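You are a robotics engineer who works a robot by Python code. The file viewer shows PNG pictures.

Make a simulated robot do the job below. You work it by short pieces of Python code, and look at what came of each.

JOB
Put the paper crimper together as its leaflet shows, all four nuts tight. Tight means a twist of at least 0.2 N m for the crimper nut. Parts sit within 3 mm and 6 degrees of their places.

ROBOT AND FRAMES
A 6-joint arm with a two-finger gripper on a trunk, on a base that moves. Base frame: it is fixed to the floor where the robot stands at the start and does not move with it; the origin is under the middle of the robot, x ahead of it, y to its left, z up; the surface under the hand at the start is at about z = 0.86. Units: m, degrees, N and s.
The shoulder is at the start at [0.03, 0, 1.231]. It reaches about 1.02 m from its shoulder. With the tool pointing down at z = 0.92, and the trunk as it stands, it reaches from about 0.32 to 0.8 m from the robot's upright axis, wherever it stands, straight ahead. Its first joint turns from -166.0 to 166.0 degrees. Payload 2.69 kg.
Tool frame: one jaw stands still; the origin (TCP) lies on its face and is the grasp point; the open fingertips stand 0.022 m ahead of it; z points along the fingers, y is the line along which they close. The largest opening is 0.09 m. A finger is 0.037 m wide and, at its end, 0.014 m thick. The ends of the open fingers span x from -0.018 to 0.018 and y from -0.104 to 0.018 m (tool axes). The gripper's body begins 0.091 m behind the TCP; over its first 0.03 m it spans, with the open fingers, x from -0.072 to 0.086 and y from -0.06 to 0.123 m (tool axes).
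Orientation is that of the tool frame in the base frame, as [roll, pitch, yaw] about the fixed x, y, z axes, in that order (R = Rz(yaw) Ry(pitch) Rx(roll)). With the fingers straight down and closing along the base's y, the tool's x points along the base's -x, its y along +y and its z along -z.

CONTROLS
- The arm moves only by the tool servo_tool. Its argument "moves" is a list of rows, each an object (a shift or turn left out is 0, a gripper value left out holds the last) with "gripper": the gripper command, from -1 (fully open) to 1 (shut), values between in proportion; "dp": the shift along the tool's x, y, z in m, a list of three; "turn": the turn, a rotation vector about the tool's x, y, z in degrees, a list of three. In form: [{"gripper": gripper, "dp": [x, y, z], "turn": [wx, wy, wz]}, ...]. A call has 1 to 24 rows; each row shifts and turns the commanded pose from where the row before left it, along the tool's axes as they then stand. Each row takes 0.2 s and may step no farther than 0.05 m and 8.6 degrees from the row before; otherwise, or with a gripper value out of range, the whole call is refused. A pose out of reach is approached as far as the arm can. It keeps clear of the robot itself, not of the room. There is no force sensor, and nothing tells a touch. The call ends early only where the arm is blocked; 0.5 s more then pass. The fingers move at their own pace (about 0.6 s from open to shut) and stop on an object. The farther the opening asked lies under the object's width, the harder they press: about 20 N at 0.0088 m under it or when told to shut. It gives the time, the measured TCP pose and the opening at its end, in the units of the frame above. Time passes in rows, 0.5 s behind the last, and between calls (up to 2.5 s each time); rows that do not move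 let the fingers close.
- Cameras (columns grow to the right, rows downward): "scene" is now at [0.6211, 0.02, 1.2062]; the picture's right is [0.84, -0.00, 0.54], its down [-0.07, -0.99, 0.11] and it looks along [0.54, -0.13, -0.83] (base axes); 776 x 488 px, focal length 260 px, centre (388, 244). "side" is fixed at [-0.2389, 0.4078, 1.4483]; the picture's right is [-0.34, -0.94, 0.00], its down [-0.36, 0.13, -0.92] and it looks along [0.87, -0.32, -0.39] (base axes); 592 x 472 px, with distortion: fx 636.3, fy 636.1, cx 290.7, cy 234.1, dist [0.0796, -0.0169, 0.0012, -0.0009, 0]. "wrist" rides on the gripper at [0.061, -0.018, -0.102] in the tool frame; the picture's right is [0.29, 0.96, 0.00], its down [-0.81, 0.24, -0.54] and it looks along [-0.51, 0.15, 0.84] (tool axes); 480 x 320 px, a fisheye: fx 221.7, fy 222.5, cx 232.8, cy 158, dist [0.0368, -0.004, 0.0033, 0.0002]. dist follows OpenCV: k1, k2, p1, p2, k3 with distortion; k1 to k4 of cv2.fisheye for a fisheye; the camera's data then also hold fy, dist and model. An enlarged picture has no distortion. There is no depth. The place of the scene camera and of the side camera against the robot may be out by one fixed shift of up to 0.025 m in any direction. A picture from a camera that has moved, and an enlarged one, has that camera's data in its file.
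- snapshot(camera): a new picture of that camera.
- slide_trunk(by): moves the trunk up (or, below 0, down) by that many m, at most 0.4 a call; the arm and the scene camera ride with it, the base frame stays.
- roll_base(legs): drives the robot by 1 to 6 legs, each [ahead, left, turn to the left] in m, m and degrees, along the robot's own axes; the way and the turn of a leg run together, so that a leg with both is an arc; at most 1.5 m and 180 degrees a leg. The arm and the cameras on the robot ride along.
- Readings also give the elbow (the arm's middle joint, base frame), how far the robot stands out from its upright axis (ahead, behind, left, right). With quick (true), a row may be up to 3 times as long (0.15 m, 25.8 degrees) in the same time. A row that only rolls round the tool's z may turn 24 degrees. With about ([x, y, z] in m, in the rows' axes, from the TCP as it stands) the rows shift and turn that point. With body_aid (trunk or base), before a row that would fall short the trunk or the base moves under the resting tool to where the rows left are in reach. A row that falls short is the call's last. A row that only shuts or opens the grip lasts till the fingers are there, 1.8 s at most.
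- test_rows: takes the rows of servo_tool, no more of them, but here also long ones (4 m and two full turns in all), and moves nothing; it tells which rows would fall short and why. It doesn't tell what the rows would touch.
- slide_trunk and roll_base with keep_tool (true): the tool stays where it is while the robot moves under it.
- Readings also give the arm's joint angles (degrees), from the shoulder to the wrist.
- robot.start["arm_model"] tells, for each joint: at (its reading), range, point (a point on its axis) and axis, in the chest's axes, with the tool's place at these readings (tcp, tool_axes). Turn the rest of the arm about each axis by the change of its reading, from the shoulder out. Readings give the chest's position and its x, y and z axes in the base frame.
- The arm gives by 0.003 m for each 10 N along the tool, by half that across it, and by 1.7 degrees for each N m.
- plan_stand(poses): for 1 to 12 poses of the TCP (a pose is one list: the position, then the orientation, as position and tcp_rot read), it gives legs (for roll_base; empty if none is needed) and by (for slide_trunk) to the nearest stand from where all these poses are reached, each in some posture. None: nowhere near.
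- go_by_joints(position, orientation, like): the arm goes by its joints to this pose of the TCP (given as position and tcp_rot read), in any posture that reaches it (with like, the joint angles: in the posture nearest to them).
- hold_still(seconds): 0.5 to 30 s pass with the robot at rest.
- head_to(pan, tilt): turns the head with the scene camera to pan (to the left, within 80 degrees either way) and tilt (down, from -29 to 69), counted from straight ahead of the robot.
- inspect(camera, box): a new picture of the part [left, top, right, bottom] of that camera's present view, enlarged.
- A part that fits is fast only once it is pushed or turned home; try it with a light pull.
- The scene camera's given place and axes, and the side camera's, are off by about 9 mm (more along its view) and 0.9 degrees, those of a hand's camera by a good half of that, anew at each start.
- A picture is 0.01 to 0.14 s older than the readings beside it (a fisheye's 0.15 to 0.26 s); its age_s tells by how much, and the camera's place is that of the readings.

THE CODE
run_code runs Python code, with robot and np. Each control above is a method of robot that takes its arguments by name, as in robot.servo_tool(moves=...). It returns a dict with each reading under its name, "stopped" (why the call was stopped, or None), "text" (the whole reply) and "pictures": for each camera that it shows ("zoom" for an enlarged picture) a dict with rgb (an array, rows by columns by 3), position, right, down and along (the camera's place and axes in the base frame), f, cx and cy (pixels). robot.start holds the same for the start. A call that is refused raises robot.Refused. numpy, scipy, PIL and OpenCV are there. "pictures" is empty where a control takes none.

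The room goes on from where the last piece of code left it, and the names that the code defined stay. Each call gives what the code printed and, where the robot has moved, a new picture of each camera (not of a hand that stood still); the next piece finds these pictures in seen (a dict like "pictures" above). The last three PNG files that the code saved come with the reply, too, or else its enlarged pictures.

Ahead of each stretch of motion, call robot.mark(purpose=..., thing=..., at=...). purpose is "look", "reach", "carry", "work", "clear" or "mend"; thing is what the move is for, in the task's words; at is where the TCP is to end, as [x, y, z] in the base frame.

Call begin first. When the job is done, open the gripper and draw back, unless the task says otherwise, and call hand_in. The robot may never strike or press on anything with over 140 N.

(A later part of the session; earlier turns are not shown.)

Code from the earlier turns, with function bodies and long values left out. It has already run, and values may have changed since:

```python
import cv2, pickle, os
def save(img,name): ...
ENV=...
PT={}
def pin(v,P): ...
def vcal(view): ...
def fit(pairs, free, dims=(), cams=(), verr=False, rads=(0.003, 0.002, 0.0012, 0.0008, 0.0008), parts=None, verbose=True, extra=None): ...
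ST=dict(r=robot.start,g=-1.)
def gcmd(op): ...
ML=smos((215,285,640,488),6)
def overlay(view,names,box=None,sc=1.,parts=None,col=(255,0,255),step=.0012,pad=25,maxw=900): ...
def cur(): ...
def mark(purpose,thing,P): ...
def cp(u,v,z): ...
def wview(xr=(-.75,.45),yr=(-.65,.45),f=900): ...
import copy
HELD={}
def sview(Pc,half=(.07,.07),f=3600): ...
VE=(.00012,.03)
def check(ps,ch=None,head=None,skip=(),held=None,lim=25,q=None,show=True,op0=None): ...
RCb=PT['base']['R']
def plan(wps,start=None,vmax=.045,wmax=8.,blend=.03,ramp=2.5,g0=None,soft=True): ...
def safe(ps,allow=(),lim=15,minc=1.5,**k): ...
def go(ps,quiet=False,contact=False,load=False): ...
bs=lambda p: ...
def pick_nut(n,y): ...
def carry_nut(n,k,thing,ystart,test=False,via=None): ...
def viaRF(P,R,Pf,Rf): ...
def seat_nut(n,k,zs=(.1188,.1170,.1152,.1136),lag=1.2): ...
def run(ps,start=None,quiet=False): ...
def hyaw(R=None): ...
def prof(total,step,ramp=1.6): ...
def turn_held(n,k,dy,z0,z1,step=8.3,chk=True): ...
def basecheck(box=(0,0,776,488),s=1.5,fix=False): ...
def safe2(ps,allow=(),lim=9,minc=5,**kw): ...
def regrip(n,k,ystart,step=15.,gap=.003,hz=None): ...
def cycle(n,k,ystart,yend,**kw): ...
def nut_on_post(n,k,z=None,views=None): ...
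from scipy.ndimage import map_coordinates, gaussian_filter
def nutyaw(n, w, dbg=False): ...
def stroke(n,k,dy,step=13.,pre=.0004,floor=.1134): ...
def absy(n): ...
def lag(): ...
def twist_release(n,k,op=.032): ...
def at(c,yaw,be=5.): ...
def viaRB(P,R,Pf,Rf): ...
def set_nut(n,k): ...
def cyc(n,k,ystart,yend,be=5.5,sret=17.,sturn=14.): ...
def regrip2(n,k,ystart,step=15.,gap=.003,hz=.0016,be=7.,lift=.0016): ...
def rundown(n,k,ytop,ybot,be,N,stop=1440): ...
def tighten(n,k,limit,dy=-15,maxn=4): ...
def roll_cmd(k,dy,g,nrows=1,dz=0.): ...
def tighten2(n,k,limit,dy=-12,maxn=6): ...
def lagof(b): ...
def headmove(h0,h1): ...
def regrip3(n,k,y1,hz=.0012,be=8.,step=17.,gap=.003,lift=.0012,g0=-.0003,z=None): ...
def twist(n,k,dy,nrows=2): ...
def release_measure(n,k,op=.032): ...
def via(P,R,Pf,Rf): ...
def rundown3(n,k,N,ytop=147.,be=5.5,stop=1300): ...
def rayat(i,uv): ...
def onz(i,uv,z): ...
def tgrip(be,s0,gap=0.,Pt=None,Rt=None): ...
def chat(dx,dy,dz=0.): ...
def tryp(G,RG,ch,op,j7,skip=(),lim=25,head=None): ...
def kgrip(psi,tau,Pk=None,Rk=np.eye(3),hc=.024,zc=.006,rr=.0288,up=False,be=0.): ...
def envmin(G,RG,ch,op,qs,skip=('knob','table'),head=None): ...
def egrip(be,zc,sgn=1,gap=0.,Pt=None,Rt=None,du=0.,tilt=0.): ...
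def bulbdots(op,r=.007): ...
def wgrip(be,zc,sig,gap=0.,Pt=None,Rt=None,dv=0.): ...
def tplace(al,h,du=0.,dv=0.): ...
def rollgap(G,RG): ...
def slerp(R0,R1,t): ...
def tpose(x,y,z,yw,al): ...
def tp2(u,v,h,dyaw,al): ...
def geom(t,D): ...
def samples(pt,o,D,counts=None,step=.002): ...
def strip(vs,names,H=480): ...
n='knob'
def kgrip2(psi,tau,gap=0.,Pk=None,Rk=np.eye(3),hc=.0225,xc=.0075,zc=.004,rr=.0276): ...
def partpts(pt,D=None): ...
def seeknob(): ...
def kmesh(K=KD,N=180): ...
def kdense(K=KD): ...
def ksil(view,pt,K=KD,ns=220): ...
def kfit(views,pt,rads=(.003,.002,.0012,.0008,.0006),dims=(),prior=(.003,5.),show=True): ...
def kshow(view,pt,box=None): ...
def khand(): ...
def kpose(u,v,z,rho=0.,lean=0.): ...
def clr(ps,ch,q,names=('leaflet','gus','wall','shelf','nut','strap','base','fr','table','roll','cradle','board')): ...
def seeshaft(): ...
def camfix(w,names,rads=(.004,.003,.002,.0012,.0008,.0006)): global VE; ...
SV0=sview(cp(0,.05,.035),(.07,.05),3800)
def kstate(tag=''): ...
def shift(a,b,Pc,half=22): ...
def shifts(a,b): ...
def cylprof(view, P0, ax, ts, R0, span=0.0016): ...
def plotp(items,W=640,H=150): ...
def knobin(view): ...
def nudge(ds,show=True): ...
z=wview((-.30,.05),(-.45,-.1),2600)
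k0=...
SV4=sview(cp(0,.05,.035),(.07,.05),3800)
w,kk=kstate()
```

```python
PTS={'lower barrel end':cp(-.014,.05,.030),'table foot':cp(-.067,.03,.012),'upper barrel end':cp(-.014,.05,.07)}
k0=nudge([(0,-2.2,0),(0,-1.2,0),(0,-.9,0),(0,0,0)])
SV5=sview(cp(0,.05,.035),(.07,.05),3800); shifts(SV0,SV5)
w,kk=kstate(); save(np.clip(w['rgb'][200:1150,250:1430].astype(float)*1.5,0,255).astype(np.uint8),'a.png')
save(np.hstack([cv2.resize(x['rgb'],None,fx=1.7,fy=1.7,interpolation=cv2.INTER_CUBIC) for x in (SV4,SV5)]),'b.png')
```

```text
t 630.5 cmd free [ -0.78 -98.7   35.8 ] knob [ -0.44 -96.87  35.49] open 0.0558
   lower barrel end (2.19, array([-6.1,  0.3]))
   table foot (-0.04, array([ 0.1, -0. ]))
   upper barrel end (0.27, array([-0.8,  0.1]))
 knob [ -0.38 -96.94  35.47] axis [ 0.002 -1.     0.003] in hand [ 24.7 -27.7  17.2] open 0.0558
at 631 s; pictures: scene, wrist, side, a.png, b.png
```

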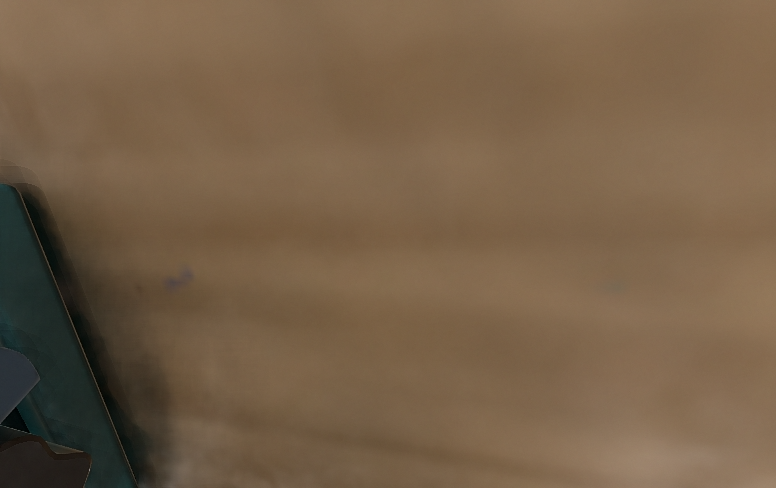

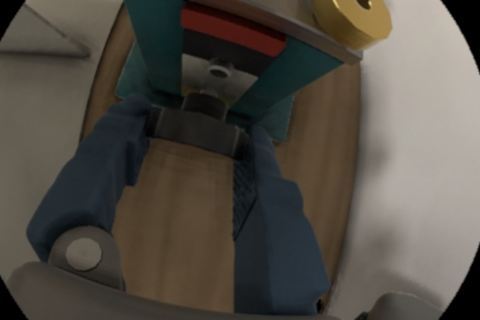

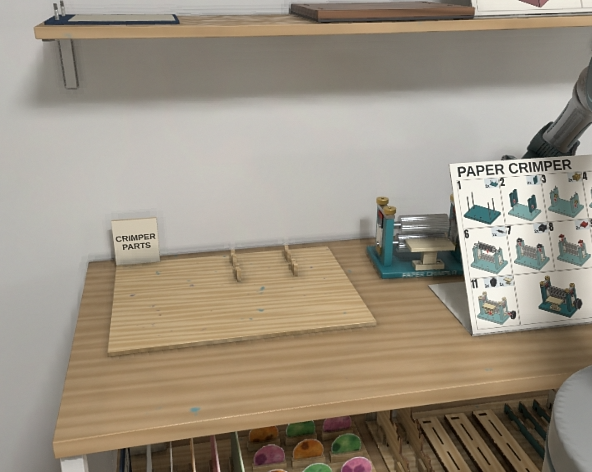

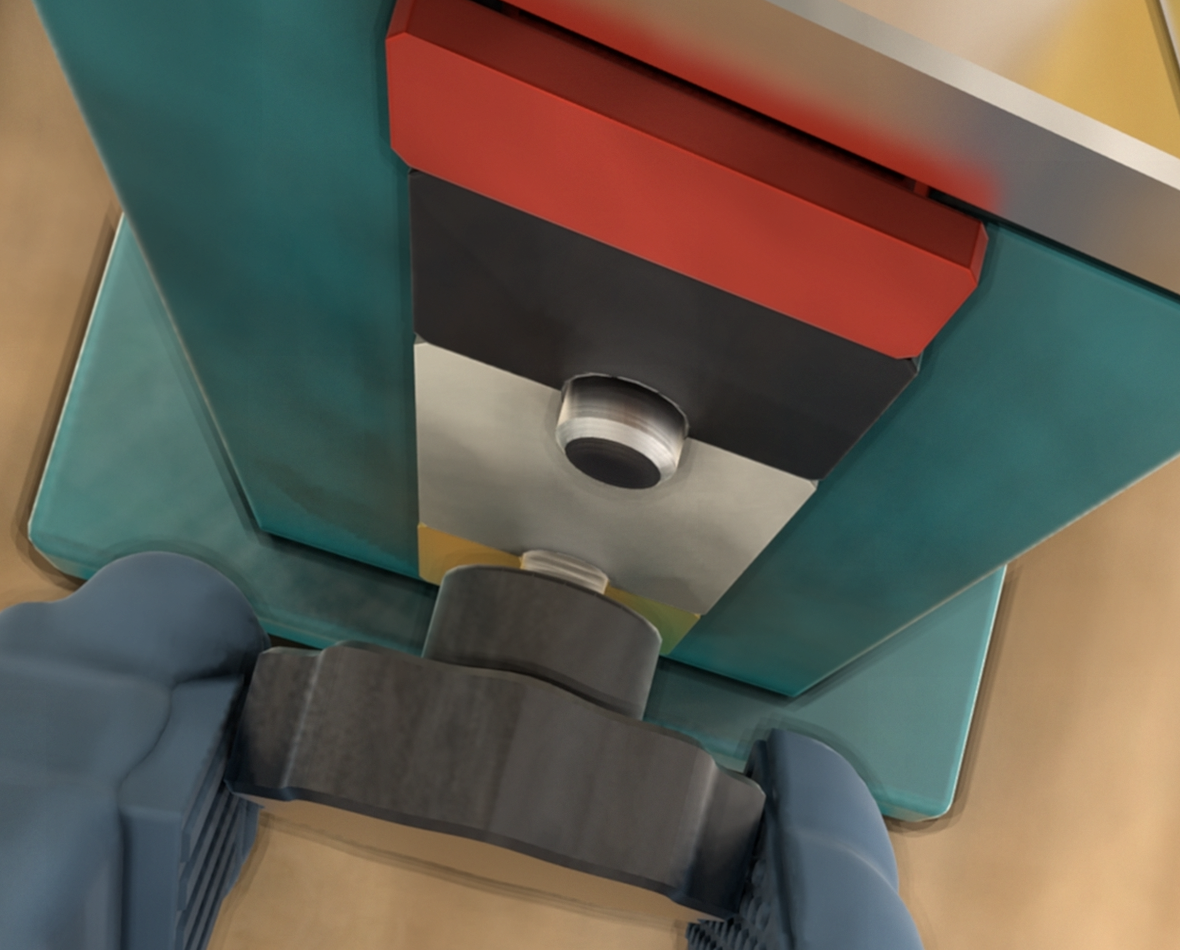

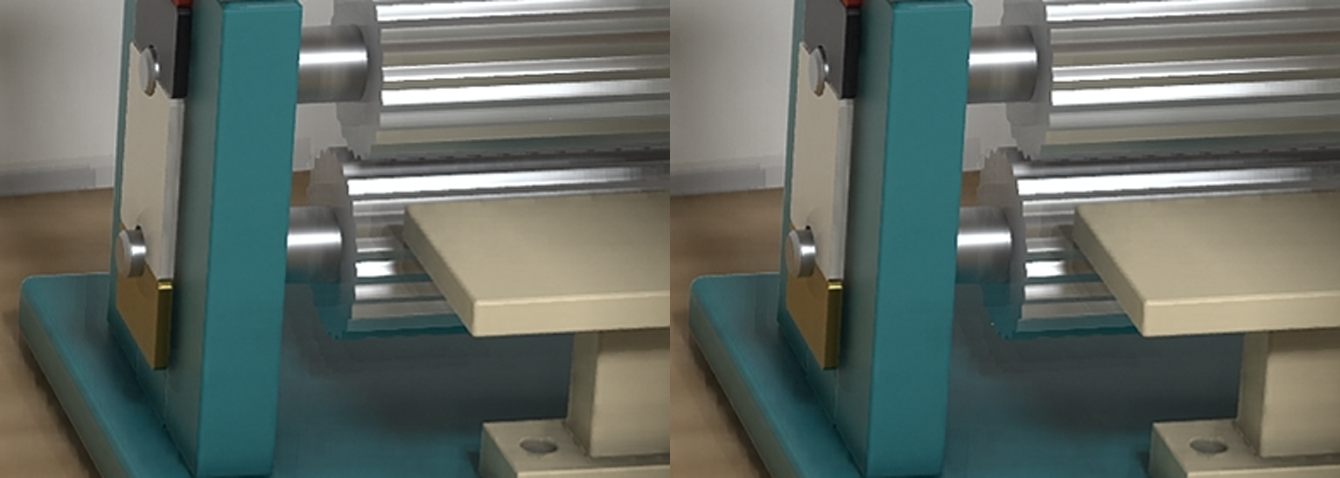

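```python
s=sview(cp(0,.02,.05),(.10,.09),3700); SA=s
old=VE; keep={k_:copy.deepcopy(PT[k_]) for k_ in ('base','frA','table')}
fit([(s,['base','frA','table'])],{'base':'xyz'},rads=(.002,.0012,.0008),verbose=0); db=PT['base']['P']-keep['base']['P']; print('side camera sees base shifted',(RCb.T@db*1000).round(2)); PT['base']=keep['base']
def linefit(view,P0,P1,e,span=.004,m=9):
    # mean brightness across a model edge, stepping along e
    v=vcal(view); ds=np.arange(-span,span,.00008); img=view['rgb'].astype(float); acc=0
    for t in np.linspace(0,1,m):
        uv=pin(v,P0+(P1-P0)*t+np.outer(ds,e)); acc=acc+np.stack([map_coordinates(img[...,k_],[uv[:,1],uv[:,0]],order=1) for k_ in range(3)],1)
    return ds,acc/m
PT['rollA']['P']=cp(-.0002,.0016,.0344); PT['rollB']['P']=cp(.0002,-.0017,.0745)
save(cv2.resize(overlay(s,['base','frA','rollA','rollB'],box=(0,0,*s['rgb'].shape[1::-1]),sc=2.2),None,fx=1,fy=1),'a.png')
w=wview((-.85,.45),(-1.0,.15),1100); camfix(w,['base','frB'],rads=(.002,.0012,.0008,.0006)); kk=copy.deepcopy(PT[n]); kk['P']=kk['P']+w['err'][:3]; kfit([w],kk,rads=(.002,.0012,.0008),prior=(.001,2.)); print('knob',bs(kk['P']))
save(np.clip(overlay(w,['base','frB','rollB','white2','black2','red2'],box=(250,100,1430,1050)).astype(float)*1.4,0,255).astype(np.uint8),'b.png')
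```

```text
side camera sees base shifted [ 23.47  -5.94 -11.97]
['base', 'frB'] camera should be at [-0.17 -0.94  0.35] [-0.02 -0.01  0.04]
n [173] mad [0.07] sd [0.09 0.08 0.35] [0.28 0.96 0.18] {}
knob [ -0.58 -97.88  35.66]
at 631 s; pictures: a.png, b.png
```

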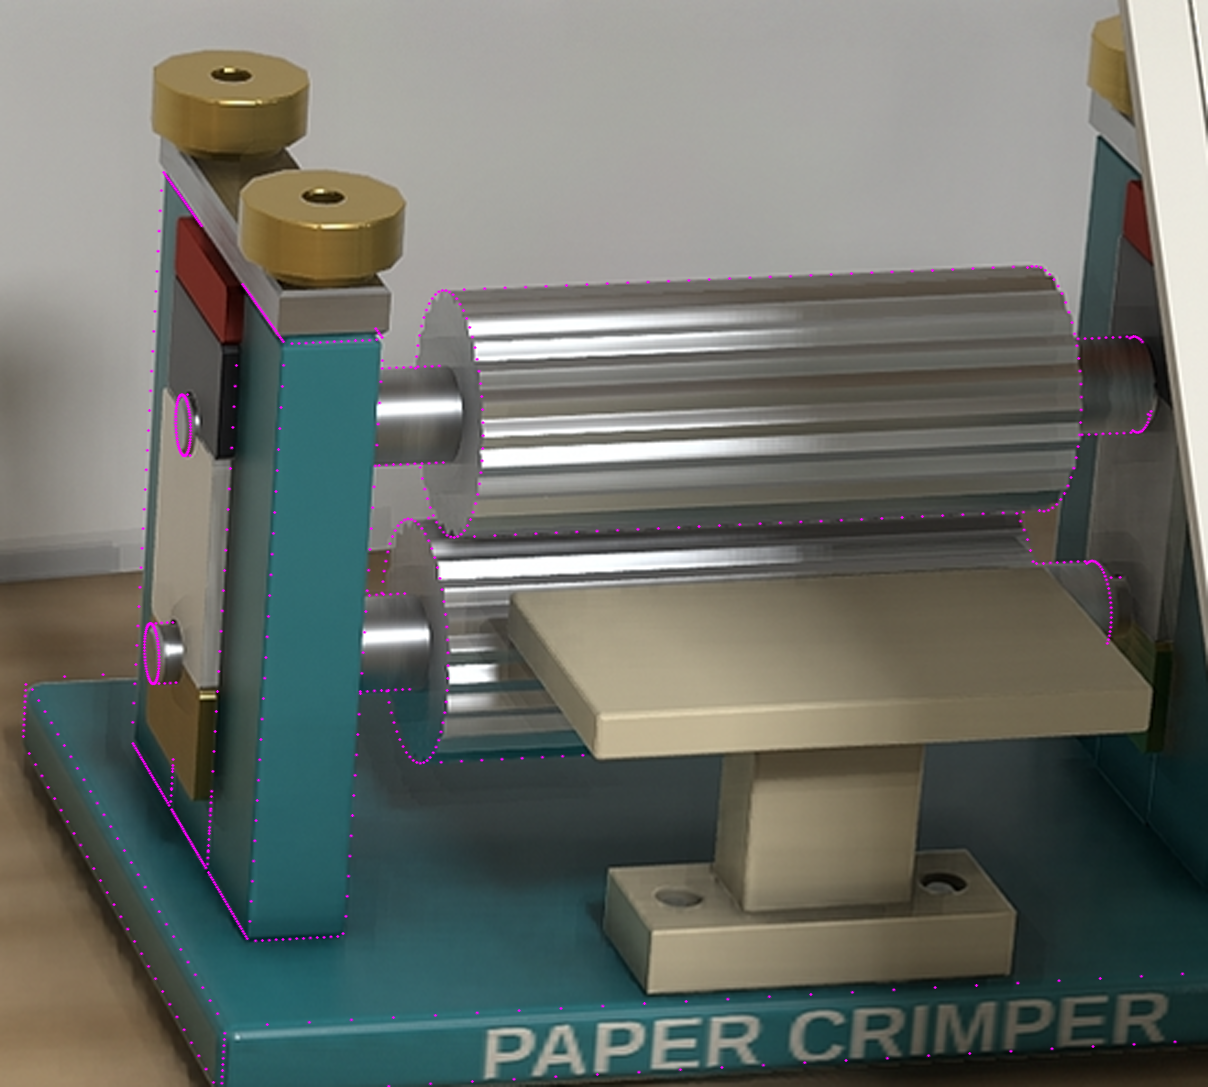

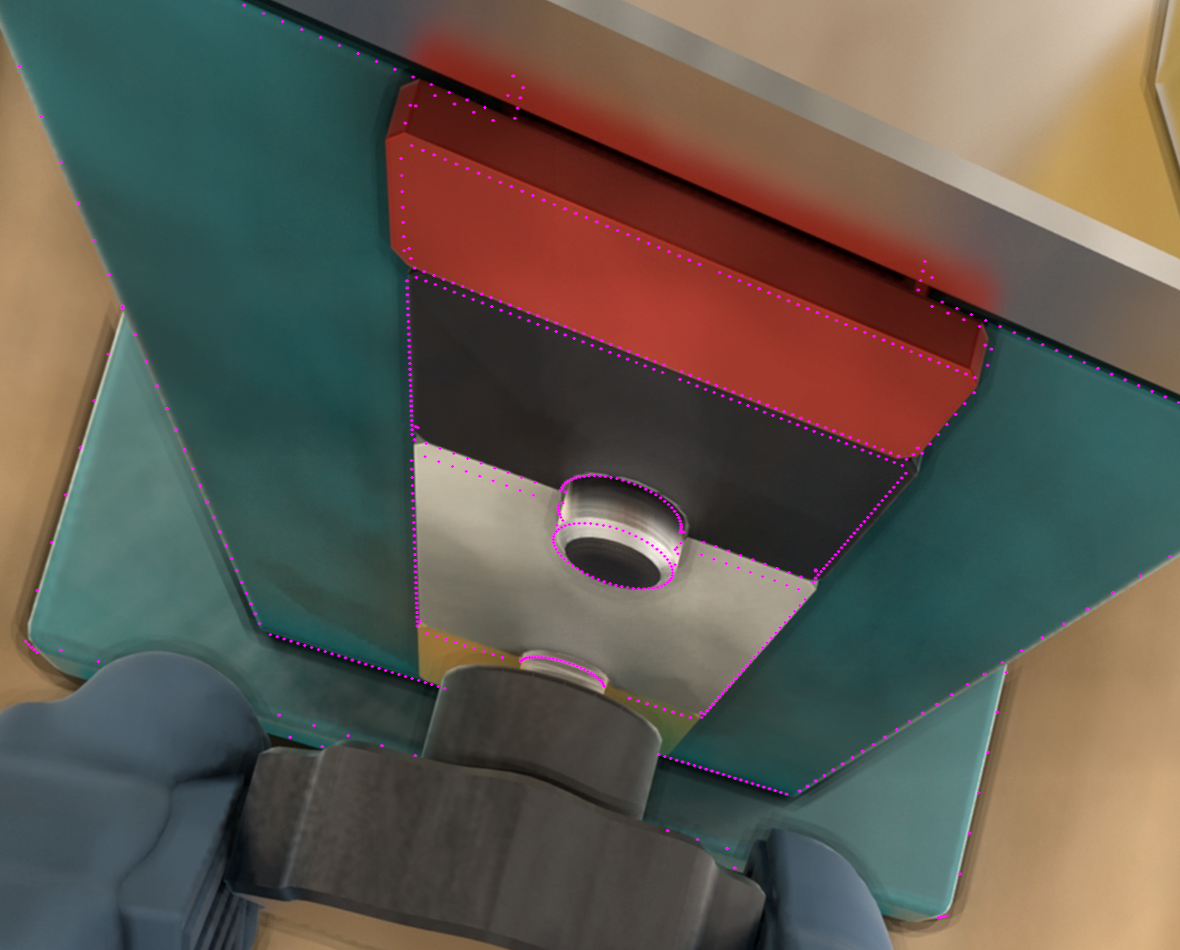

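```python
k0=nudge([(0,-.8,0),(0,-.7,0),(0,-.4,0)])
SV6=sview(cp(0,.05,.035),(.07,.05),3800); shifts(SV0,SV6)
w,kk=kstate(); save(np.clip(w['rgb'][200:1150,250:1430].astype(float)*1.5,0,255).astype(np.uint8),'a.png')
```

```text
t 631.4 cmd free [  -0.78 -100.6    35.8 ] knob [ -0.5  -99.29  35.58] open 0.0558
   lower barrel end (-0.1, array([0.3, 0. ]))
   table foot (-0.04, array([0.1, 0. ]))
   upper barrel end (0.26, array([-0.7,  0.1]))
 knob [ -0.43 -99.36  35.53] axis [ 0.    -1.     0.003] in hand [ 24.7 -27.7  17.2] open 0.0558
at 631 s; pictures: scene, wrist, side, a.png
```

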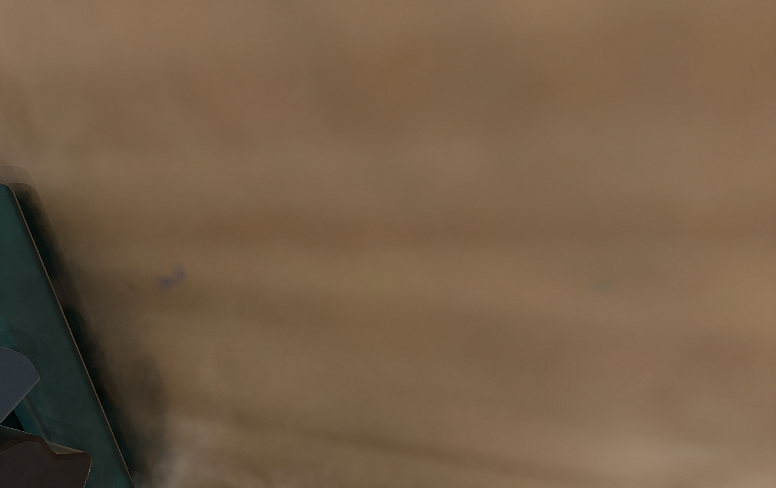

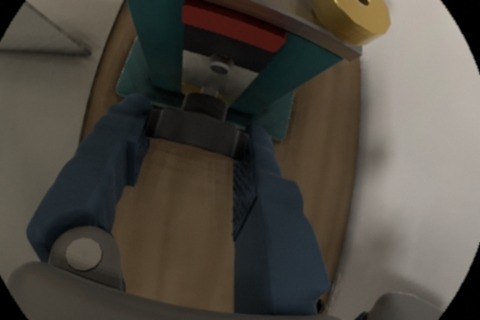

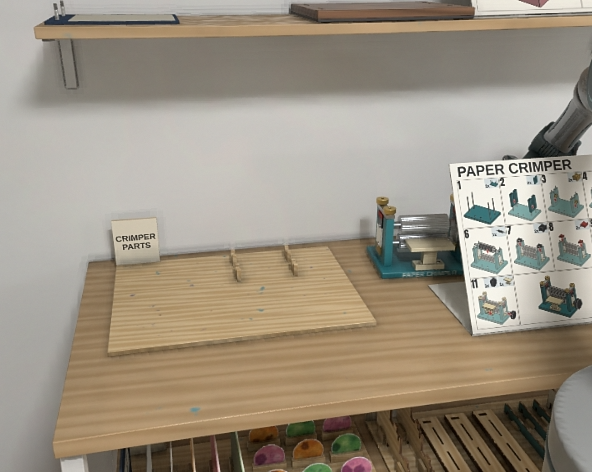

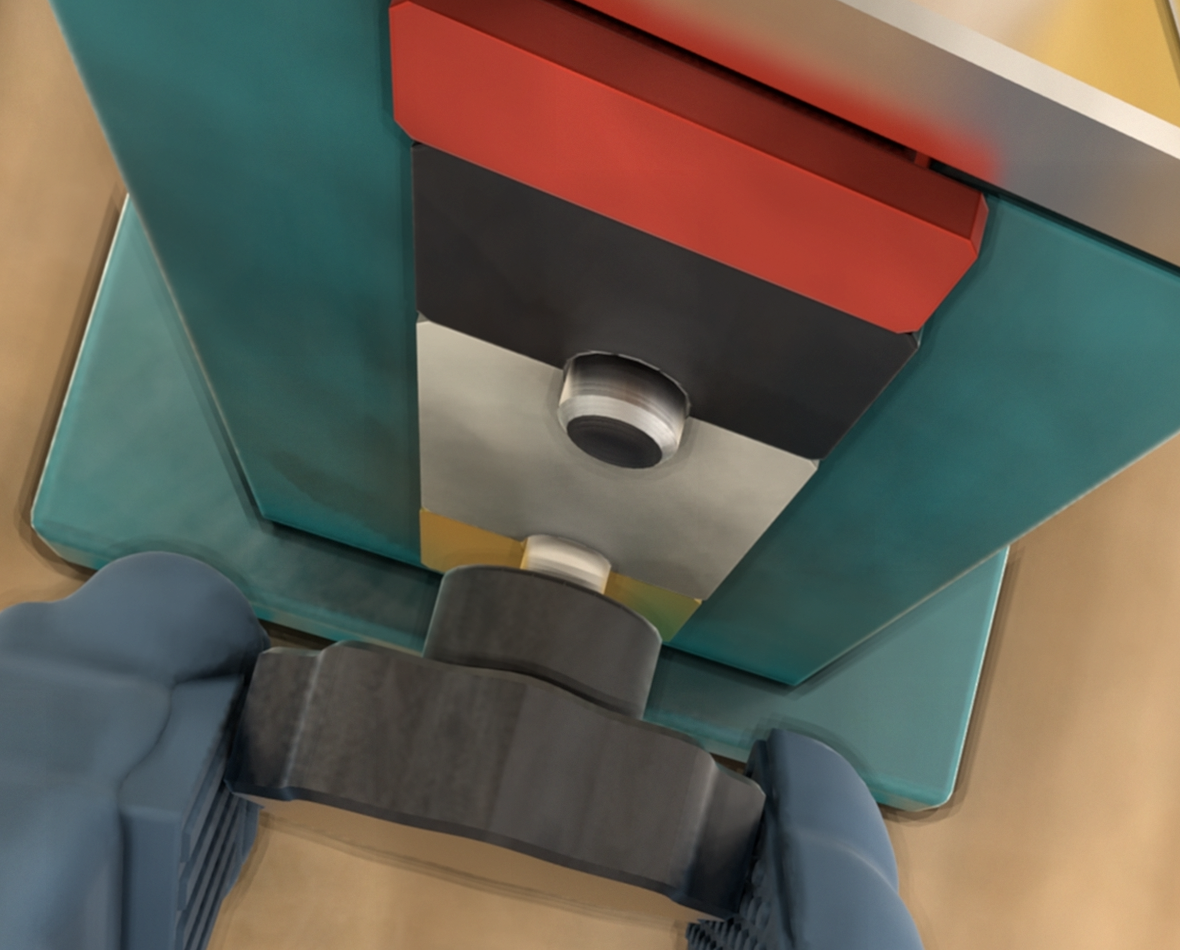

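```python
crop=ML['rgb'][50:330,740:1120]; save(cv2.resize(crop,None,fx=4,fy=4,interpolation=cv2.INTER_CUBIC),'a.png')
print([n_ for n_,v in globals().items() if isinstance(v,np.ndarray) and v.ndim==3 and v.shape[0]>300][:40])
```

```text
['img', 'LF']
at 631 s; pictures: a.png
```

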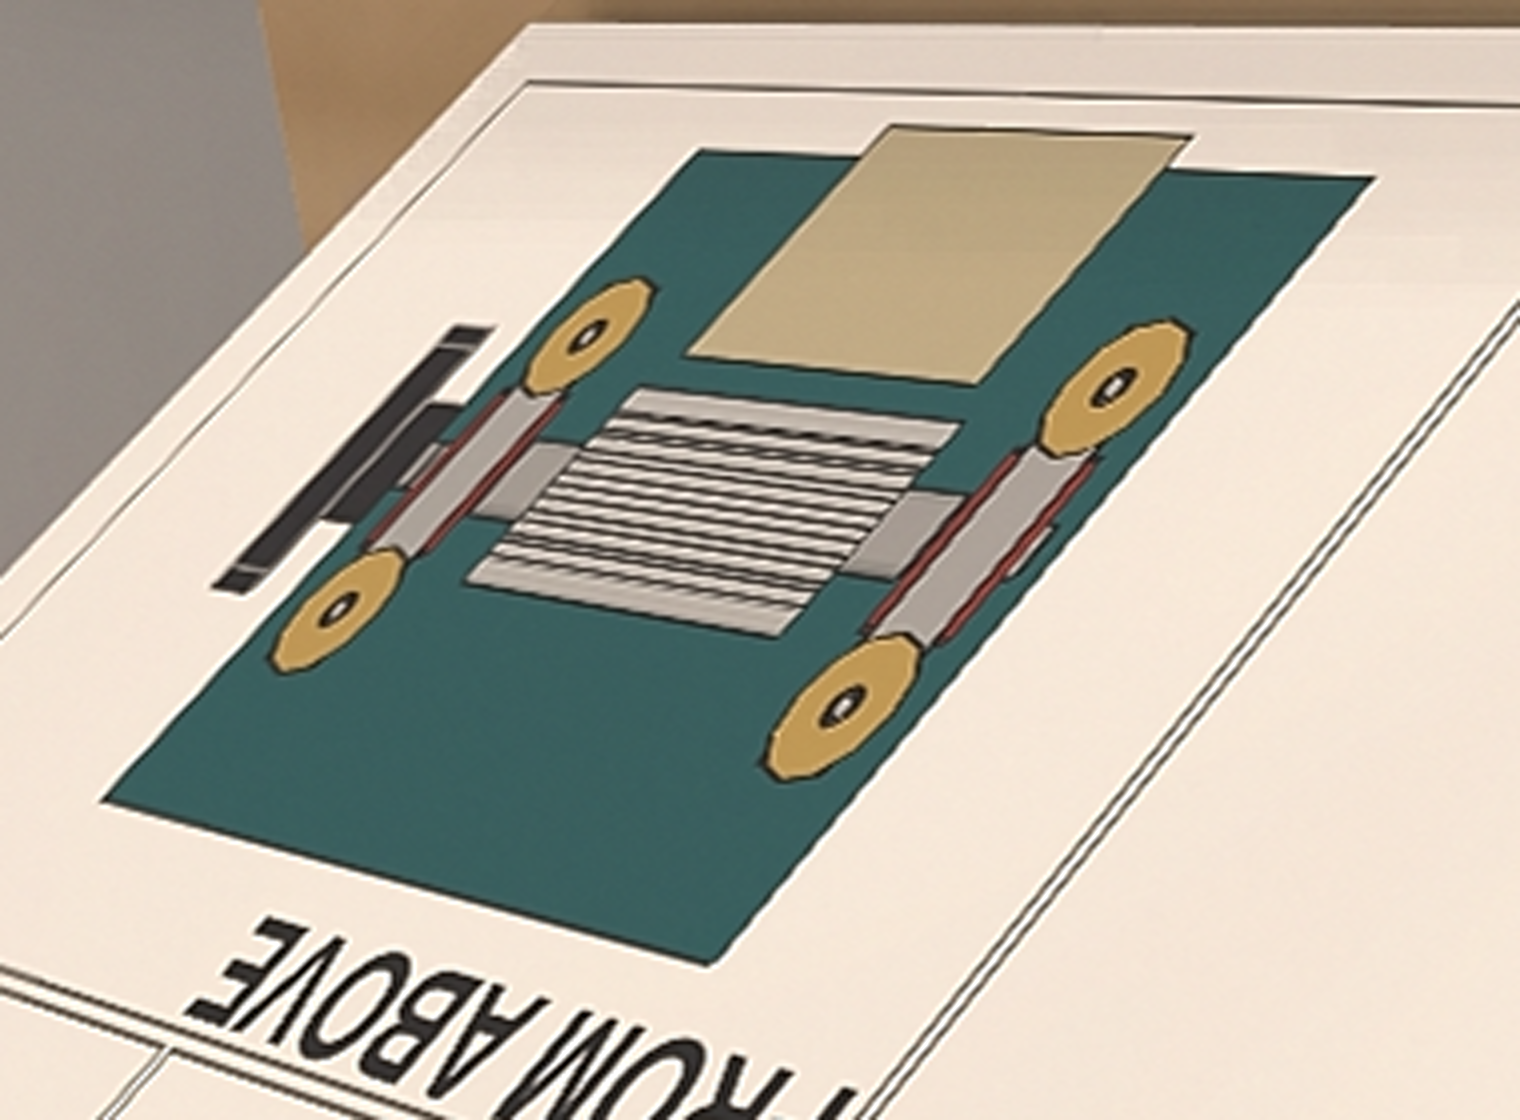

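```python
big=cv2.resize(crop,None,fx=4,fy=4,interpolation=cv2.INTER_CUBIC)
src=np.array([[700,150],[1374,178],[709,965],[103,801],[587,337],[1115,387],[842,706],[338,610]],float)
dst=np.array([[-69.6,-99.7],[-69.6,99.7],[69.6,99.7],[69.6,-99.7],[-29,-80],[-29,80],[29,80],[29,-80]])
for sel in (slice(0,4),slice(0,8)):
    Hh,_=cv2.findHomography(src[sel],dst[sel]); f_=lambda p:cv2.perspectiveTransform(np.array([p],float),Hh)[0].round(1).tolist()
    print('nuts',f_(src[4:])); print('rim',f_([[456,324],[496,326],[213,587],[244,593]]),'hub',f_([[462,406],[351,523]]),'table',f_([[890,126],[1192,135],[977,385],[684,354]]),'barrel',f_([[636,390],[961,423],[779,637],[466,581]]))
S=np.array([[0,-6,6*140],[-6,0,6*90],[0,0,1.]]); out=cv2.warpPerspective(big,np.array([[0,-6,6*105],[-6,0,6*85],[0,0,1.]])@Hh,(6*250,6*170))
for v_ in (-100.3,-115.3,-130.3): x=int(6*105-6*v_); cv2.line(out,(x,300),(x,720),(255,0,255),1)
save(out,'a.png')
```

```text
nuts [[-28.9, -80.5], [-29.1, 80.0], [28.6, 79.8], [28.6, -80.6]]
rim [[-28.9, -128.5], [-29.3, -114.0], [28.7, -128.3], [28.8, -116.0]] hub [[-12.6, -100.8], [12.6, -102.0]] table [[-76.3, -45.0], [-76.5, 44.3], [-27.1, 44.8], [-27.4, -45.3]] barrel [[-19.6, -50.1], [-20.1, 49.2], [19.7, 50.0], [19.5, -49.4]]
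nuts [[-28.8, -80.3], [-29.0, 80.1], [28.7, 79.9], [28.7, -80.3]]
rim [[-28.9, -128.3], [-29.3, -113.8], [28.9, -128.1], [28.9, -115.8]] hub [[-12.5, -100.5], [12.7, -101.7]] table [[-76.4, -44.8], [-76.5, 44.5], [-27.0, 45.0], [-27.4, -45.0]] barrel [[-19.5, -49.8], [-20.0, 49.4], [19.8, 50.2], [19.6, -49.1]]
at 631 s; pictures: a.png
```

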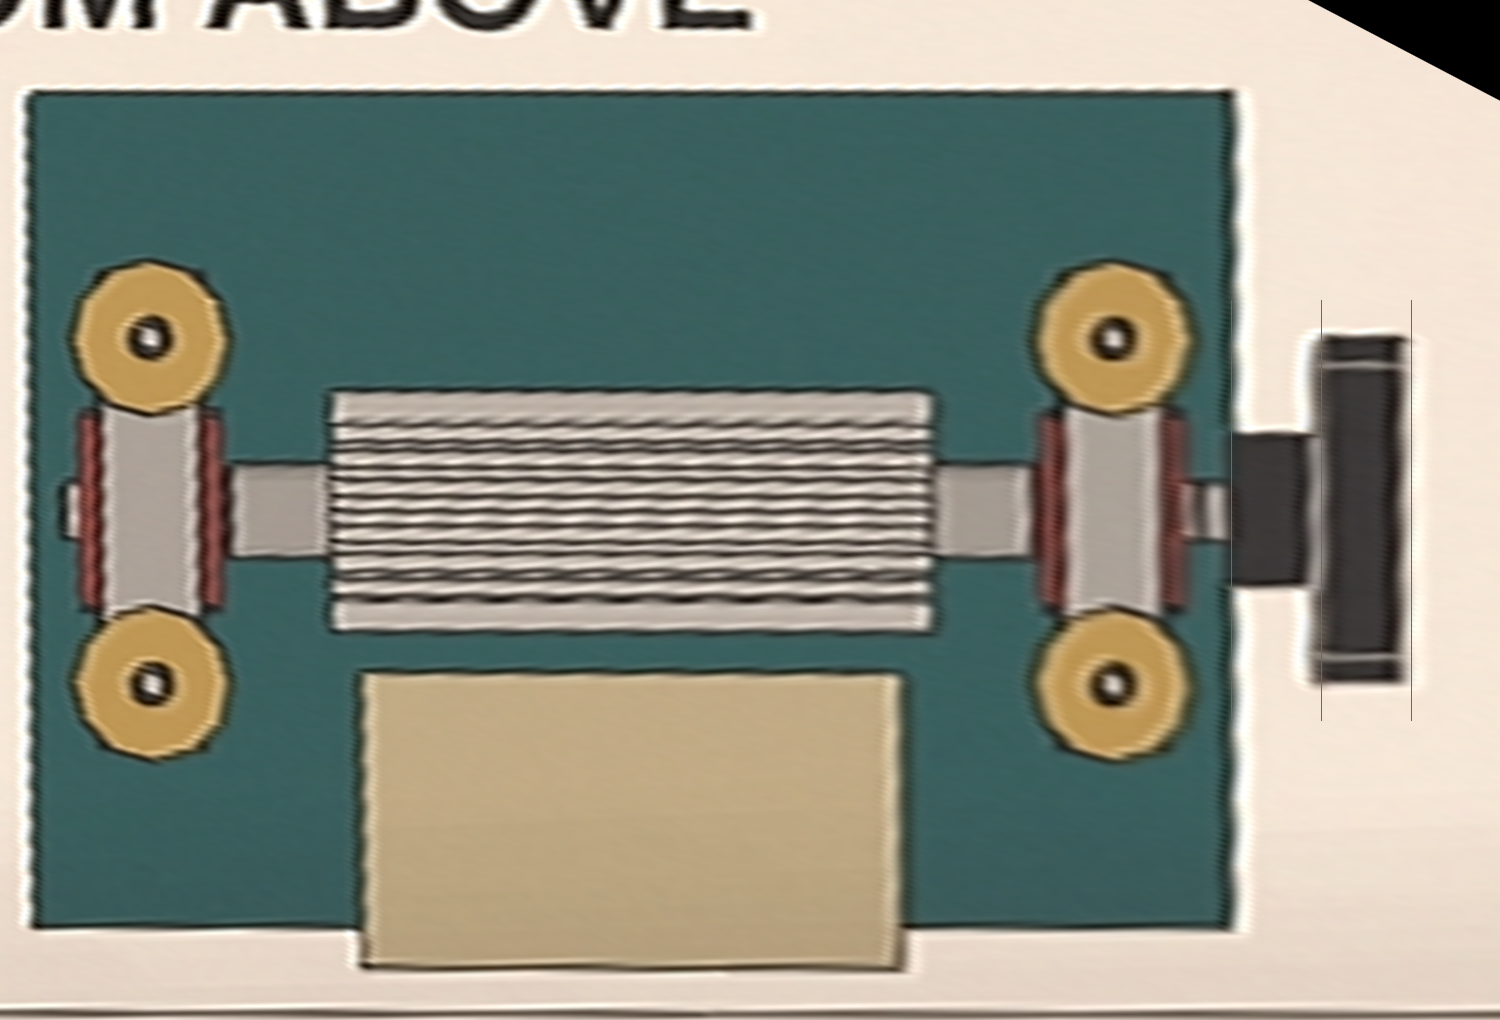

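```python
print(cur())
print(HELD.keys())
```

```text
(array([ 0.8225, -0.4077,  0.9117]), array([[ 0.147 ,  0.9718,  0.1845],
       [ 0.8016, -0.2263,  0.5533],
       [ 0.5795,  0.0665, -0.8123]]))
dict_keys(['knob'])
at 631 s; pictures: none, as the robot has not moved
```

```python
P,R=cur()
print(bs(P), bs(ST['cmd'][0]), bs(ST['aim'][0]) if 'aim' in ST else None)
hk=HELD.pop('knob')
P1=P+R@np.array([0,.003,0])
P2=P1+R@np.array([0,0,-.045])
P3=P2+RCb@np.array([-.09,-.0,.06])
print(bs(P2),P2,bs(P3),P3)
ps=[(P,R,gcmd(.07))]*3+plan([(P1,R,.07),(P2,R,.07),(P3,R,.07)],vmax=.035,blend=[.001,.02],g0=gcmd(.07))
print(len(ps))
print(safe(ps,lim=40))
HELD['knob']=hk
```

```text
[  27.21 -129.51   37.03] [  27.6  -130.19   39.62] [  26.82 -139.15   35.76]
[  27.73 -155.64   73.78] [ 0.8171 -0.4333  0.9485] [ -62.27 -155.64  133.78] [ 0.7294 -0.413   1.0085]
11
rows 19 ik err 0.0000 q end [31. 44. 84. 39. 66. 50.] max dq [1. 2. 4. 0. 1. 1.] {'knob:mov': (-17, 0), 'leaflet:body': (-7.2, 18), 'knob:fix': (-1.0, 0), 'rollA:mov': (2.2, 0), 'white2:mov': (14, 0), 'frB:fix': (15, 0), 'brass1:mov': (17, 0), 'white2:fix': (18, 2), 'leaflet:mov': (18, 18), 'frB:mov': (19, 0), 'brass1:fix': (19, 0), 'base:fix': (21, 0), 'leaflet:cam': (21, 18), 'rollA:fix': (23, 0), 'base:mov': (26, 0), 'leaflet:arm': (26, 2), 'bench2:fix': (26, 2), 'bench2:mov': (27, 0), 'gus2:arm': (31, 15), 'rollB:mov': (33, 0), 'gus2:body': (33, 18), 'wall:pod': (34, 4), 'black2:mov': (35, 0), 'black2:fix': (35, 7), 'rollB:fix': (35, 9), 'red2:fix': (38, 11), 'nutA:fix': (38, 12)}
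UNSAFE {'leaflet:body': (-7.2, 18), 'knob:mov': (-17, 0), 'knob:fix': (-1.0, 0)}
False
at 631 s; pictures: none, as the robot has not moved
```

```python
for k,b in ENV.items(): print(k,[np.round(x,3).tolist() for x in b])
hk=HELD.pop('knob')
for d in [(-.03,0.0,.05),(-.02,.02,.05),(-.04,.04,.06),(-.06,.06,.07),(0,0,.03)]:
    P3=P2+RCb@np.array(d)
    ps=[(P,R,gcmd(.07))]*3+plan([(P1,R,.07),(P2,R,.07),(P3,R,.07)],vmax=.035,blend=[.001,.02],g0=gcmd(.07))
    print(d,P3)
    check(ps,lim=35,op0=.056)
HELD['knob']=hk
```

```text
shelf [[0.942, -0.021, 1.443], [[0.99, 0.139, 0.0], [-0.139, 0.99, 0.0], [0.0, 0.0, 1.0]], [0.15, 1.0, 0.1]]
wall [[1.123, -0.014, 1.2], [[0.99, 0.139, 0.0], [-0.139, 0.99, 0.0], [0.0, 0.0, 1.0]], [0.1, 1.5, 1.2]]
bench [[0.725, -0.17, 0.837], [[0.991, 0.137, 0.0], [-0.137, 0.991, 0.0], [0.0, 0.0, 1.0]], [0.3, 0.61, 0.02]]
leaflet [[0.579, -0.425, 0.993], [[0.865, 0.139, 0.482], [-0.122, 0.99, -0.068], [-0.486, 0.0, 0.874]], [0.003, 0.208, 0.15]]
sign [[1.012, 0.292, 0.918], [[0.99, 0.139, 0.0], [-0.139, 0.99, 0.0], [0.0, 0.0, 1.0]], [0.004, 0.046, 0.05]]
gus1 [[0.68, -0.31, 0.989], [[0.969, 0.139, -0.206], [-0.136, 0.99, 0.029], [0.208, 0.0, 0.978]], [0.02, 0.009, 0.134]]
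gus2 [[0.645, -0.553, 0.989], [[0.969, 0.139, -0.206], [-0.136, 0.99, 0.029], [0.208, 0.0, 0.978]], [0.02, 0.009, 0.134]]
bench2 [[0.725, -0.17, 0.84], [[0.991, 0.137, 0.0], [-0.137, 0.991, 0.0], [0.0, 0.0, 1.0]], [0.3, 0.61, 0.02]]
(-0.03, 0.0, 0.05) [ 0.7878 -0.4265  0.9985]
rows 9 ik err 0.0000 q end [29. 53. 69. 37. 71. 56.] max dq [1. 4. 4. 1. 2. 1.] {'knob:fix': (-1.0, 0), 'knob:mov': (9.4, 3), 'frB:fix': (15, 0), 'white2:fix': (18, 2), 'brass1:fix': (19, 0), 'base:fix': (21, 0), 'rollA:fix': (23, 0), 'frB:mov': (24, 0), 'leaflet:arm': (26, 2), 'bench2:fix': (26, 2), 'bench2:mov': (30, 0), 'base:mov': (31, 0), 'white2:mov': (33, 0), 'wall:pod': (34, 3)}
(-0.02, 0.02, 0.05) [ 0.8021 -0.4093  0.9985]
rows 9 ik err 0.0000 q end [28. 53. 68. 38. 70. 58.] max dq [1. 4. 3. 1. 2. 1.] {'knob:fix': (-1.0, 0), 'knob:mov': (9.3, 3), 'frB:fix': (15, 0), 'white2:fix': (18, 2), 'brass1:fix': (19, 0), 'base:fix': (21, 0), 'red2:fix': (21, 7), 'nutB:fix': (21, 8), 'strap1:fix': (22, 8), 'rollA:fix': (23, 0), 'frB:mov': (24, 0), 'black2:fix': (25, 6), 'leaflet:arm': (26, 2), 'bench2:fix': (26, 2), 'bench2:mov': (30, 0), 'base:mov': (31, 0), 'white2:mov': (33, 0), 'rollB:fix': (33, 5), 'wall:pod': (34, 3)}
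(-0.04, 0.04, 0.06) [ 0.7871 -0.3853  1.0085]
rows 10 ik err 0.0000 q end [26. 49. 74. 39. 67. 57.] max dq [1. 4. 5. 1. 2. 1.] {'knob:fix': (-1.0, 0), 'strap1:fix': (8.2, 7), 'nutA:fix': (9.0, 9), 'knob:mov': (9.1, 3), 'red2:fix': (12, 6), 'frB:fix': (15, 0), 'nutB:fix': (15, 7), 'black2:fix': (16, 6), 'white2:fix': (18, 2), 'brass1:fix': (19, 0), 'base:fix': (20, 9), 'rollA:fix': (23, 0), 'frB:mov': (24, 0), 'leaflet:arm': (26, 2), 'bench2:fix': (26, 2), 'rollB:fix': (26, 6), 'bench2:mov': (30, 0), 'base:mov': (31, 0), 'gus1:mov': (32, 9), 'white2:mov': (33, 0), 'wall:pod': (34, 3)}
(-0.06, 0.06, 0.07) [ 0.7721 -0.3613  1.0185]
rows 11 ik err 0.0000 q end [25. 45. 81. 40. 65. 56.] max dq [1. 4. 6. 1. 2. 1.] {'nutA:fix': (-3.8, 8), 'knob:fix': (-1.0, 0), 'strap1:fix': (2.0, 7), 'gus1:mov': (5.3, 10), 'base:fix': (5.4, 8), 'red2:fix': (6.7, 7), 'frB:fix': (8.9, 7), 'knob:mov': (9.1, 3), 'black2:fix': (11, 6), 'nutB:fix': (17, 7), 'white2:fix': (18, 2), 'brass1:fix': (19, 0), 'rollB:fix': (20, 6), 'rollA:fix': (23, 0), 'frB:mov': (24, 0), 'leaflet:arm': (26, 2), 'bench2:fix': (26, 2), 'leaflet:body': (27, 10), 'bench2:mov': (30, 0), 'base:mov': (31, 0), 'white2:mov': (33, 0), 'wall:pod': (34, 3)}
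(0, 0, 0.03) [ 0.8171 -0.4333  0.9785]
rows 9 ik err 0.0000 q end [29. 59. 60. 37. 73. 58.] max dq [1. 1. 1. 1. 2. 1.] {'knob:fix': (-1.0, 0), 'knob:mov': (8.5, 3), 'frB:fix': (15, 0), 'white2:fix': (18, 2), 'brass1:fix': (19, 0), 'base:fix': (21, 0), 'rollA:fix': (23, 0), 'frB:mov': (24, 0), 'leaflet:arm': (26, 2), 'bench2:fix': (26, 2), 'bench2:mov': (30, 0), 'base:mov': (31, 0), 'white2:mov': (33, 0), 'wall:pod': (34, 3)}
at 631 s; pictures: none, as the robot has not moved
```

```python
SVb=sview(cp(0,.05,.035),(.07,.05),3800)
hk=HELD.pop('knob')
P3=P2+RCb@np.array([-.02,0,.06])
ps=[(P,R,gcmd(.07))]*1+[(P+R@np.array([0,.001,0]),R,gcmd(.07))]*2+plan([(P1+R@np.array([0,0,-.004]),R,.07),(P2,R,.07),(P3,R,.07)],start=(P+R@np.array([0,.001,0]),R),vmax=.03,blend=[.002,.02],g0=gcmd(.07),ramp=3.5)
print([np.round(R.T@(p-P)*1000,1).tolist() for p,_,_ in ps])
if safe(ps,allow=('knob:fix',),lim=30,op0=.056):
    mark('clear','knob',P3)
    r=go(ps)
```

```text
[[0.0, 0.0, 0.0], [-0.0, 1.0, 0.0], [-0.0, 1.0, 0.0], [0.0, 3.0, -7.9], [0.0, 3.0, -24.6], [4.6, 0.9, -48.8], [19.7, -5.9, -72.7], [29.5, -10.2, -86.4], [34.2, -12.4, -92.9], [35.5, -13.0, -94.8]]
rows 18 ik err 0.0000 q end [29. 53. 66. 37. 72. 58.] max dq [0. 2. 1. 0. 1. 0.] {'knob:mov': (-3.2, 0), 'knob:fix': (-1.0, 0), 'frB:fix': (15, 0), 'white2:fix': (18, 1), 'brass1:fix': (19, 0), 'frB:mov': (20, 0), 'base:fix': (21, 0), 'white2:mov': (22, 0), 'rollA:mov': (22, 0), 'rollA:fix': (23, 0), 'brass1:mov': (24, 0), 'leaflet:arm': (26, 3), 'bench2:fix': (26, 3), 'bench2:mov': (27, 0), 'base:mov': (27, 0)}
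UNSAFE {'knob:mov': (-3.2, 0)}
at 631 s; pictures: 4619_zoom.png
```

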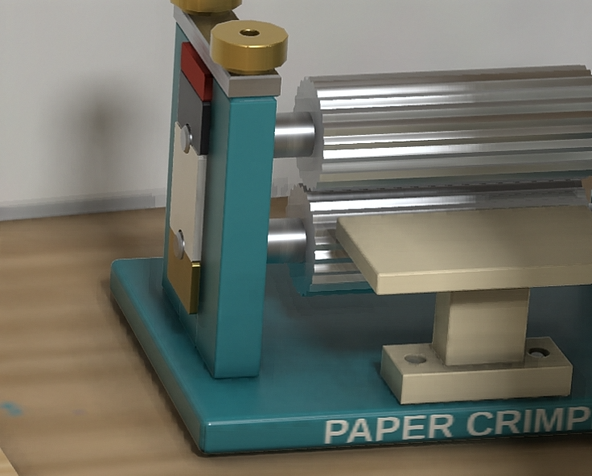

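```python
mark('clear','knob',P3)
r=go(ps)
```

```text
t 633.6 pos [ 0.7975 -0.4282  1.0086] err uvz [-0.2  0.6  0.1] deg [ 0.01  0.03 -0.03] open 0.0698 q [29, 53, 0, 66, 37, 72, 57] chest z 1.1407
at 634 s; pictures: scene, wrist, side
```

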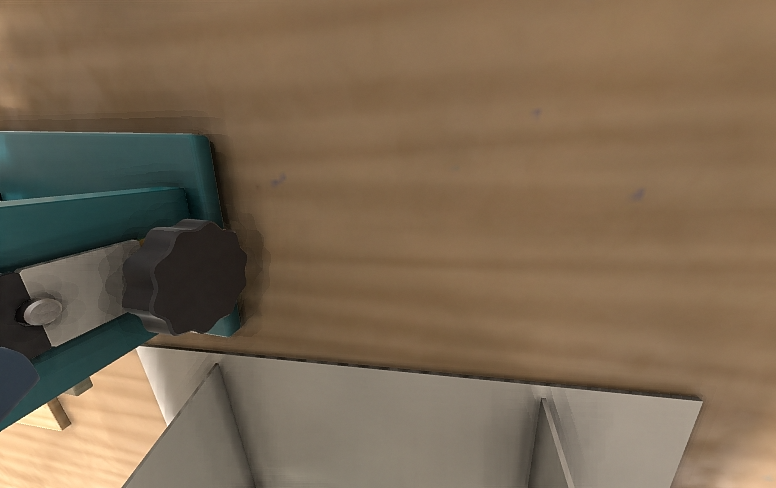

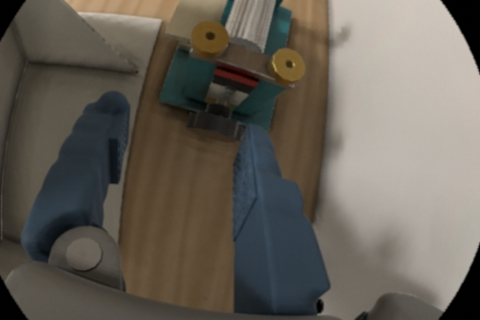

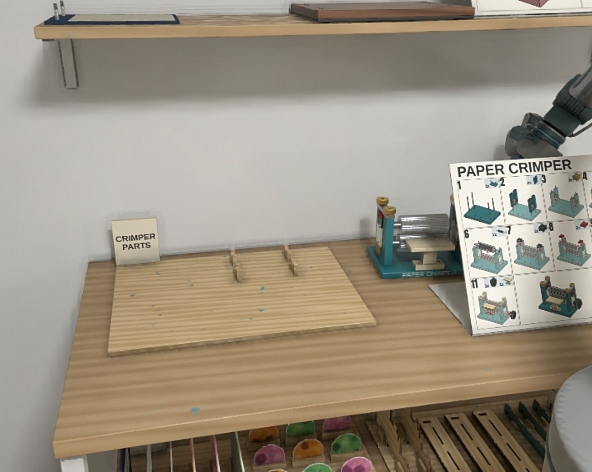

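```python
SVn=sview(cp(0,.05,.035),(.07,.05),3800)
print(shifts(SV0,SVn))
try: print(basecheck())
except Exception as e: print('bc',e)
print({k:bs(v['P']).tolist() for k,v in PT.items()})
```

```text
lower barrel end (-0.15, array([ 0.4, -0. ]))
   table foot (-0.03, array([0.1, 0. ]))
   upper barrel end (0.24, array([-0.7,  0.1]))
None
base moved [ 0.91 -0.3   0.  ] -0.27
{'position': array([ 0.8435, -0.5135,  1.0196]), 'right': array([-0.2119, -0.9603, -0.1814]), 'down': array([-0.9396,  0.1491,  0.3081]), 'along': array([-0.2688,  0.2357, -0.9339]), 'f': 390.0, 'cx': 582.0, 'cy': 366.0, 'rgb': array([[[152, 120,  89],
        [151, 120,  89],
        [153, 122,  89],
        ...,
        [133, 105,  77],
        [132, 103,  75],
        [133, 105,  76]],

       [[156, 124,  92],
        [159, 127,  95],
        [159, 128,  95],
        ...,
        [133, 106,  78],
        [132, 105,  77],
        [134, 106,  77]],

       [[151, 120,  87],
        [154, 123,  91],
        [156, 124,  91],
        ...,
        [132, 105,  77],
        [132, 105,  76],
        [132, 104,  76]],

       ...,

       [[254, 245, 196],
        [255, 247, 198],
        [255, 247, 198],
        ...,
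        [206, 168, 134],
        [207, 169, 135],
        [206, 168, 134]],

       [[252, 243, 192],
        [254, 244, 192],
        [255, 244, 194],
        ...,
        [207, 169, 135],
        [207, 169, 135],
        [207, 169, 135]],

       [[254, 244, 193],
        [255, 244, 192],
        [254, 243, 192],
        ...,
        [208, 171, 136],
        [207, 170, 135],
        [208, 170, 136]]], shape=(732, 1164, 3), dtype=uint8), 'cam': 'scene', 'occ': [{'P': array([ 0.7975, -0.4282,  1.0086]), 'R': array([[ 0.1478,  0.9717,  0.1843],
       [ 0.8015, -0.2268,  0.5534],
       [ 0.5795,  0.0659, -0.8123]]), 'boxes': [(array([-0.018 ,  0.0001, -0.091 ]), array([ 0.018,  0.024, -0.025])), (array([-0.0175,  0.0001, -0.03  ]), array([0.0175, 0.021 , 0.0218])), (array([-0.035, -0.062, -0.15 ]), array([ 0.035,  0.035, -0.09 ]))]}, {'P': array([ 0.7404, -0.4629,  1.0711]), 'R': array([[ 0.1478,  0.9828, -0.1111],
       [ 0.8015, -0.0532,  0.5957],
       [ 0.5795, -0.1771, -0.7955]]), 'boxes': [(array([-0.018, -0.026, -0.01 ]), array([ 0.018, -0.004,  0.092])), (array([-0.0135, -0.01  ,  0.057 ]), array([0.0135, 0.0008, 0.09  ]))], 'cyls': [(array([-0.012 , -0.0085,  0.0885]), array([ 0.012 , -0.0085,  0.0885]), 0.0105), (array([-0.019 , -0.0085,  0.0885]), array([ 0.019 , -0.0085,  0.0885]), 0.008)]}, {'P': array([ 0.5794, -0.4246,  0.9931]), 'R': array([[ 0.8653,  0.1392,  0.4816],
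       [-0.1216,  0.9903, -0.0677],
       [-0.4863,  0.    ,  0.8738]]), 'boxes': [(array([-0.005, -0.21 , -0.152]), array([0.005, 0.21 , 0.152]))]}], '_lab': array([[[137.8382, 244.5215, 270.1929],
        [138.3071, 244.231 , 270.377 ],
        [139.2689, 243.6468, 270.9079],
        ...,
        [118.5231, 242.8466, 266.271 ],
        [118.2782, 243.2627, 266.6197],
        [118.2317, 243.3322, 266.774 ]],

       [[138.1664, 244.4493, 270.2955],
        [138.6799, 244.2414, 270.4315],
        [139.6055, 243.8546, 270.8916],
        ...,
        [118.5892, 242.7605, 266.402 ],
        [118.3163, 243.1086, 266.6807],
        [118.2371, 243.1586, 266.7844]],

       [[138.6871, 244.4321, 270.4907],
        [139.2463, 244.4133, 270.5498],
        [140.1474, 244.417 , 270.8398],
        ...,
        [118.9107, 242.5475, 266.5531],
        [118.5887, 242.8079, 266.7432],
        [118.449 , 242.8074, 266.7855]],

       ...,

       [[246.6279, 221.0279, 275.3125],
        [246.8139, 221.1045, 275.2345],
        [247.1272, 221.1741, 275.0073],
        ...,
        [182.8166, 246.5271, 271.6329],
        [182.6675, 246.5836, 271.7701],
        [182.654 , 246.5908, 271.7984]],

       [[245.1889, 221.6484, 276.4499],
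        [245.3808, 221.8263, 276.3132],
        [245.6842, 221.9923, 276.0386],
        ...,
        [183.4384, 246.4663, 271.7505],
        [183.1899, 246.5741, 271.7924],
        [183.1146, 246.5958, 271.799 ]],

       [[244.7432, 221.9092, 276.8765],
        [244.8674, 222.1388, 276.7426],
        [245.0386, 222.3622, 276.5125],
        ...,
        [183.7732, 246.4115, 271.7855],
        [183.493 , 246.5601, 271.7982],
        [183.3905, 246.5936, 271.7998]]], shape=(732, 1164, 3), dtype=float32)}
{'base': [0.0, 0.0, 0.0], 'board': [-94.72, 394.58, -7.21], 'frA': [0.46, 79.82, 0.22], 'frB': [-0.85, -80.73, 0.0], 'strap1': [-0.0, -79.96, 106.2], 'strap2': [0.0, 79.96, 106.0], 'nutA': [-29.01, -79.96, 113.5], 'nutB': [29.01, -79.96, 113.4], 'nutC': [-29.01, 79.96, 113.4], 'nutD': [29.01, 79.96, 113.4], 'red1': [0.46, 79.82, 94.22], 'red2': [-0.85, -80.73, 94.8], 'white1': [1.03, 80.16, 34.12], 'white2': [-0.62, -81.55, 34.1], 'black1': [0.57, 80.19, 74.72], 'black2': [-0.77, -80.66, 74.5], 'brass1': [-0.53, -78.97, 14.43], 'brass2': [0.28, 80.02, 14.68], 'rollA': [-0.2, 1.6, 34.4], 'rollB': [0.2, -1.7, 74.5], 'table': [-55.29, -0.3, 0.0], 'knob': [-0.5, -99.29, 35.58], 'cradle0-1': [-32.67, 275.07, -7.01], 'cradle01': [-42.65, 388.64, -7.01], 'cradle1-1': [37.23, 281.28, -7.01], 'cradle11': [27.25, 394.85, -7.01]}
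at 634 s; pictures: 4625_zoom.png, 4626_zoom.png, 4627_zoom.png
```

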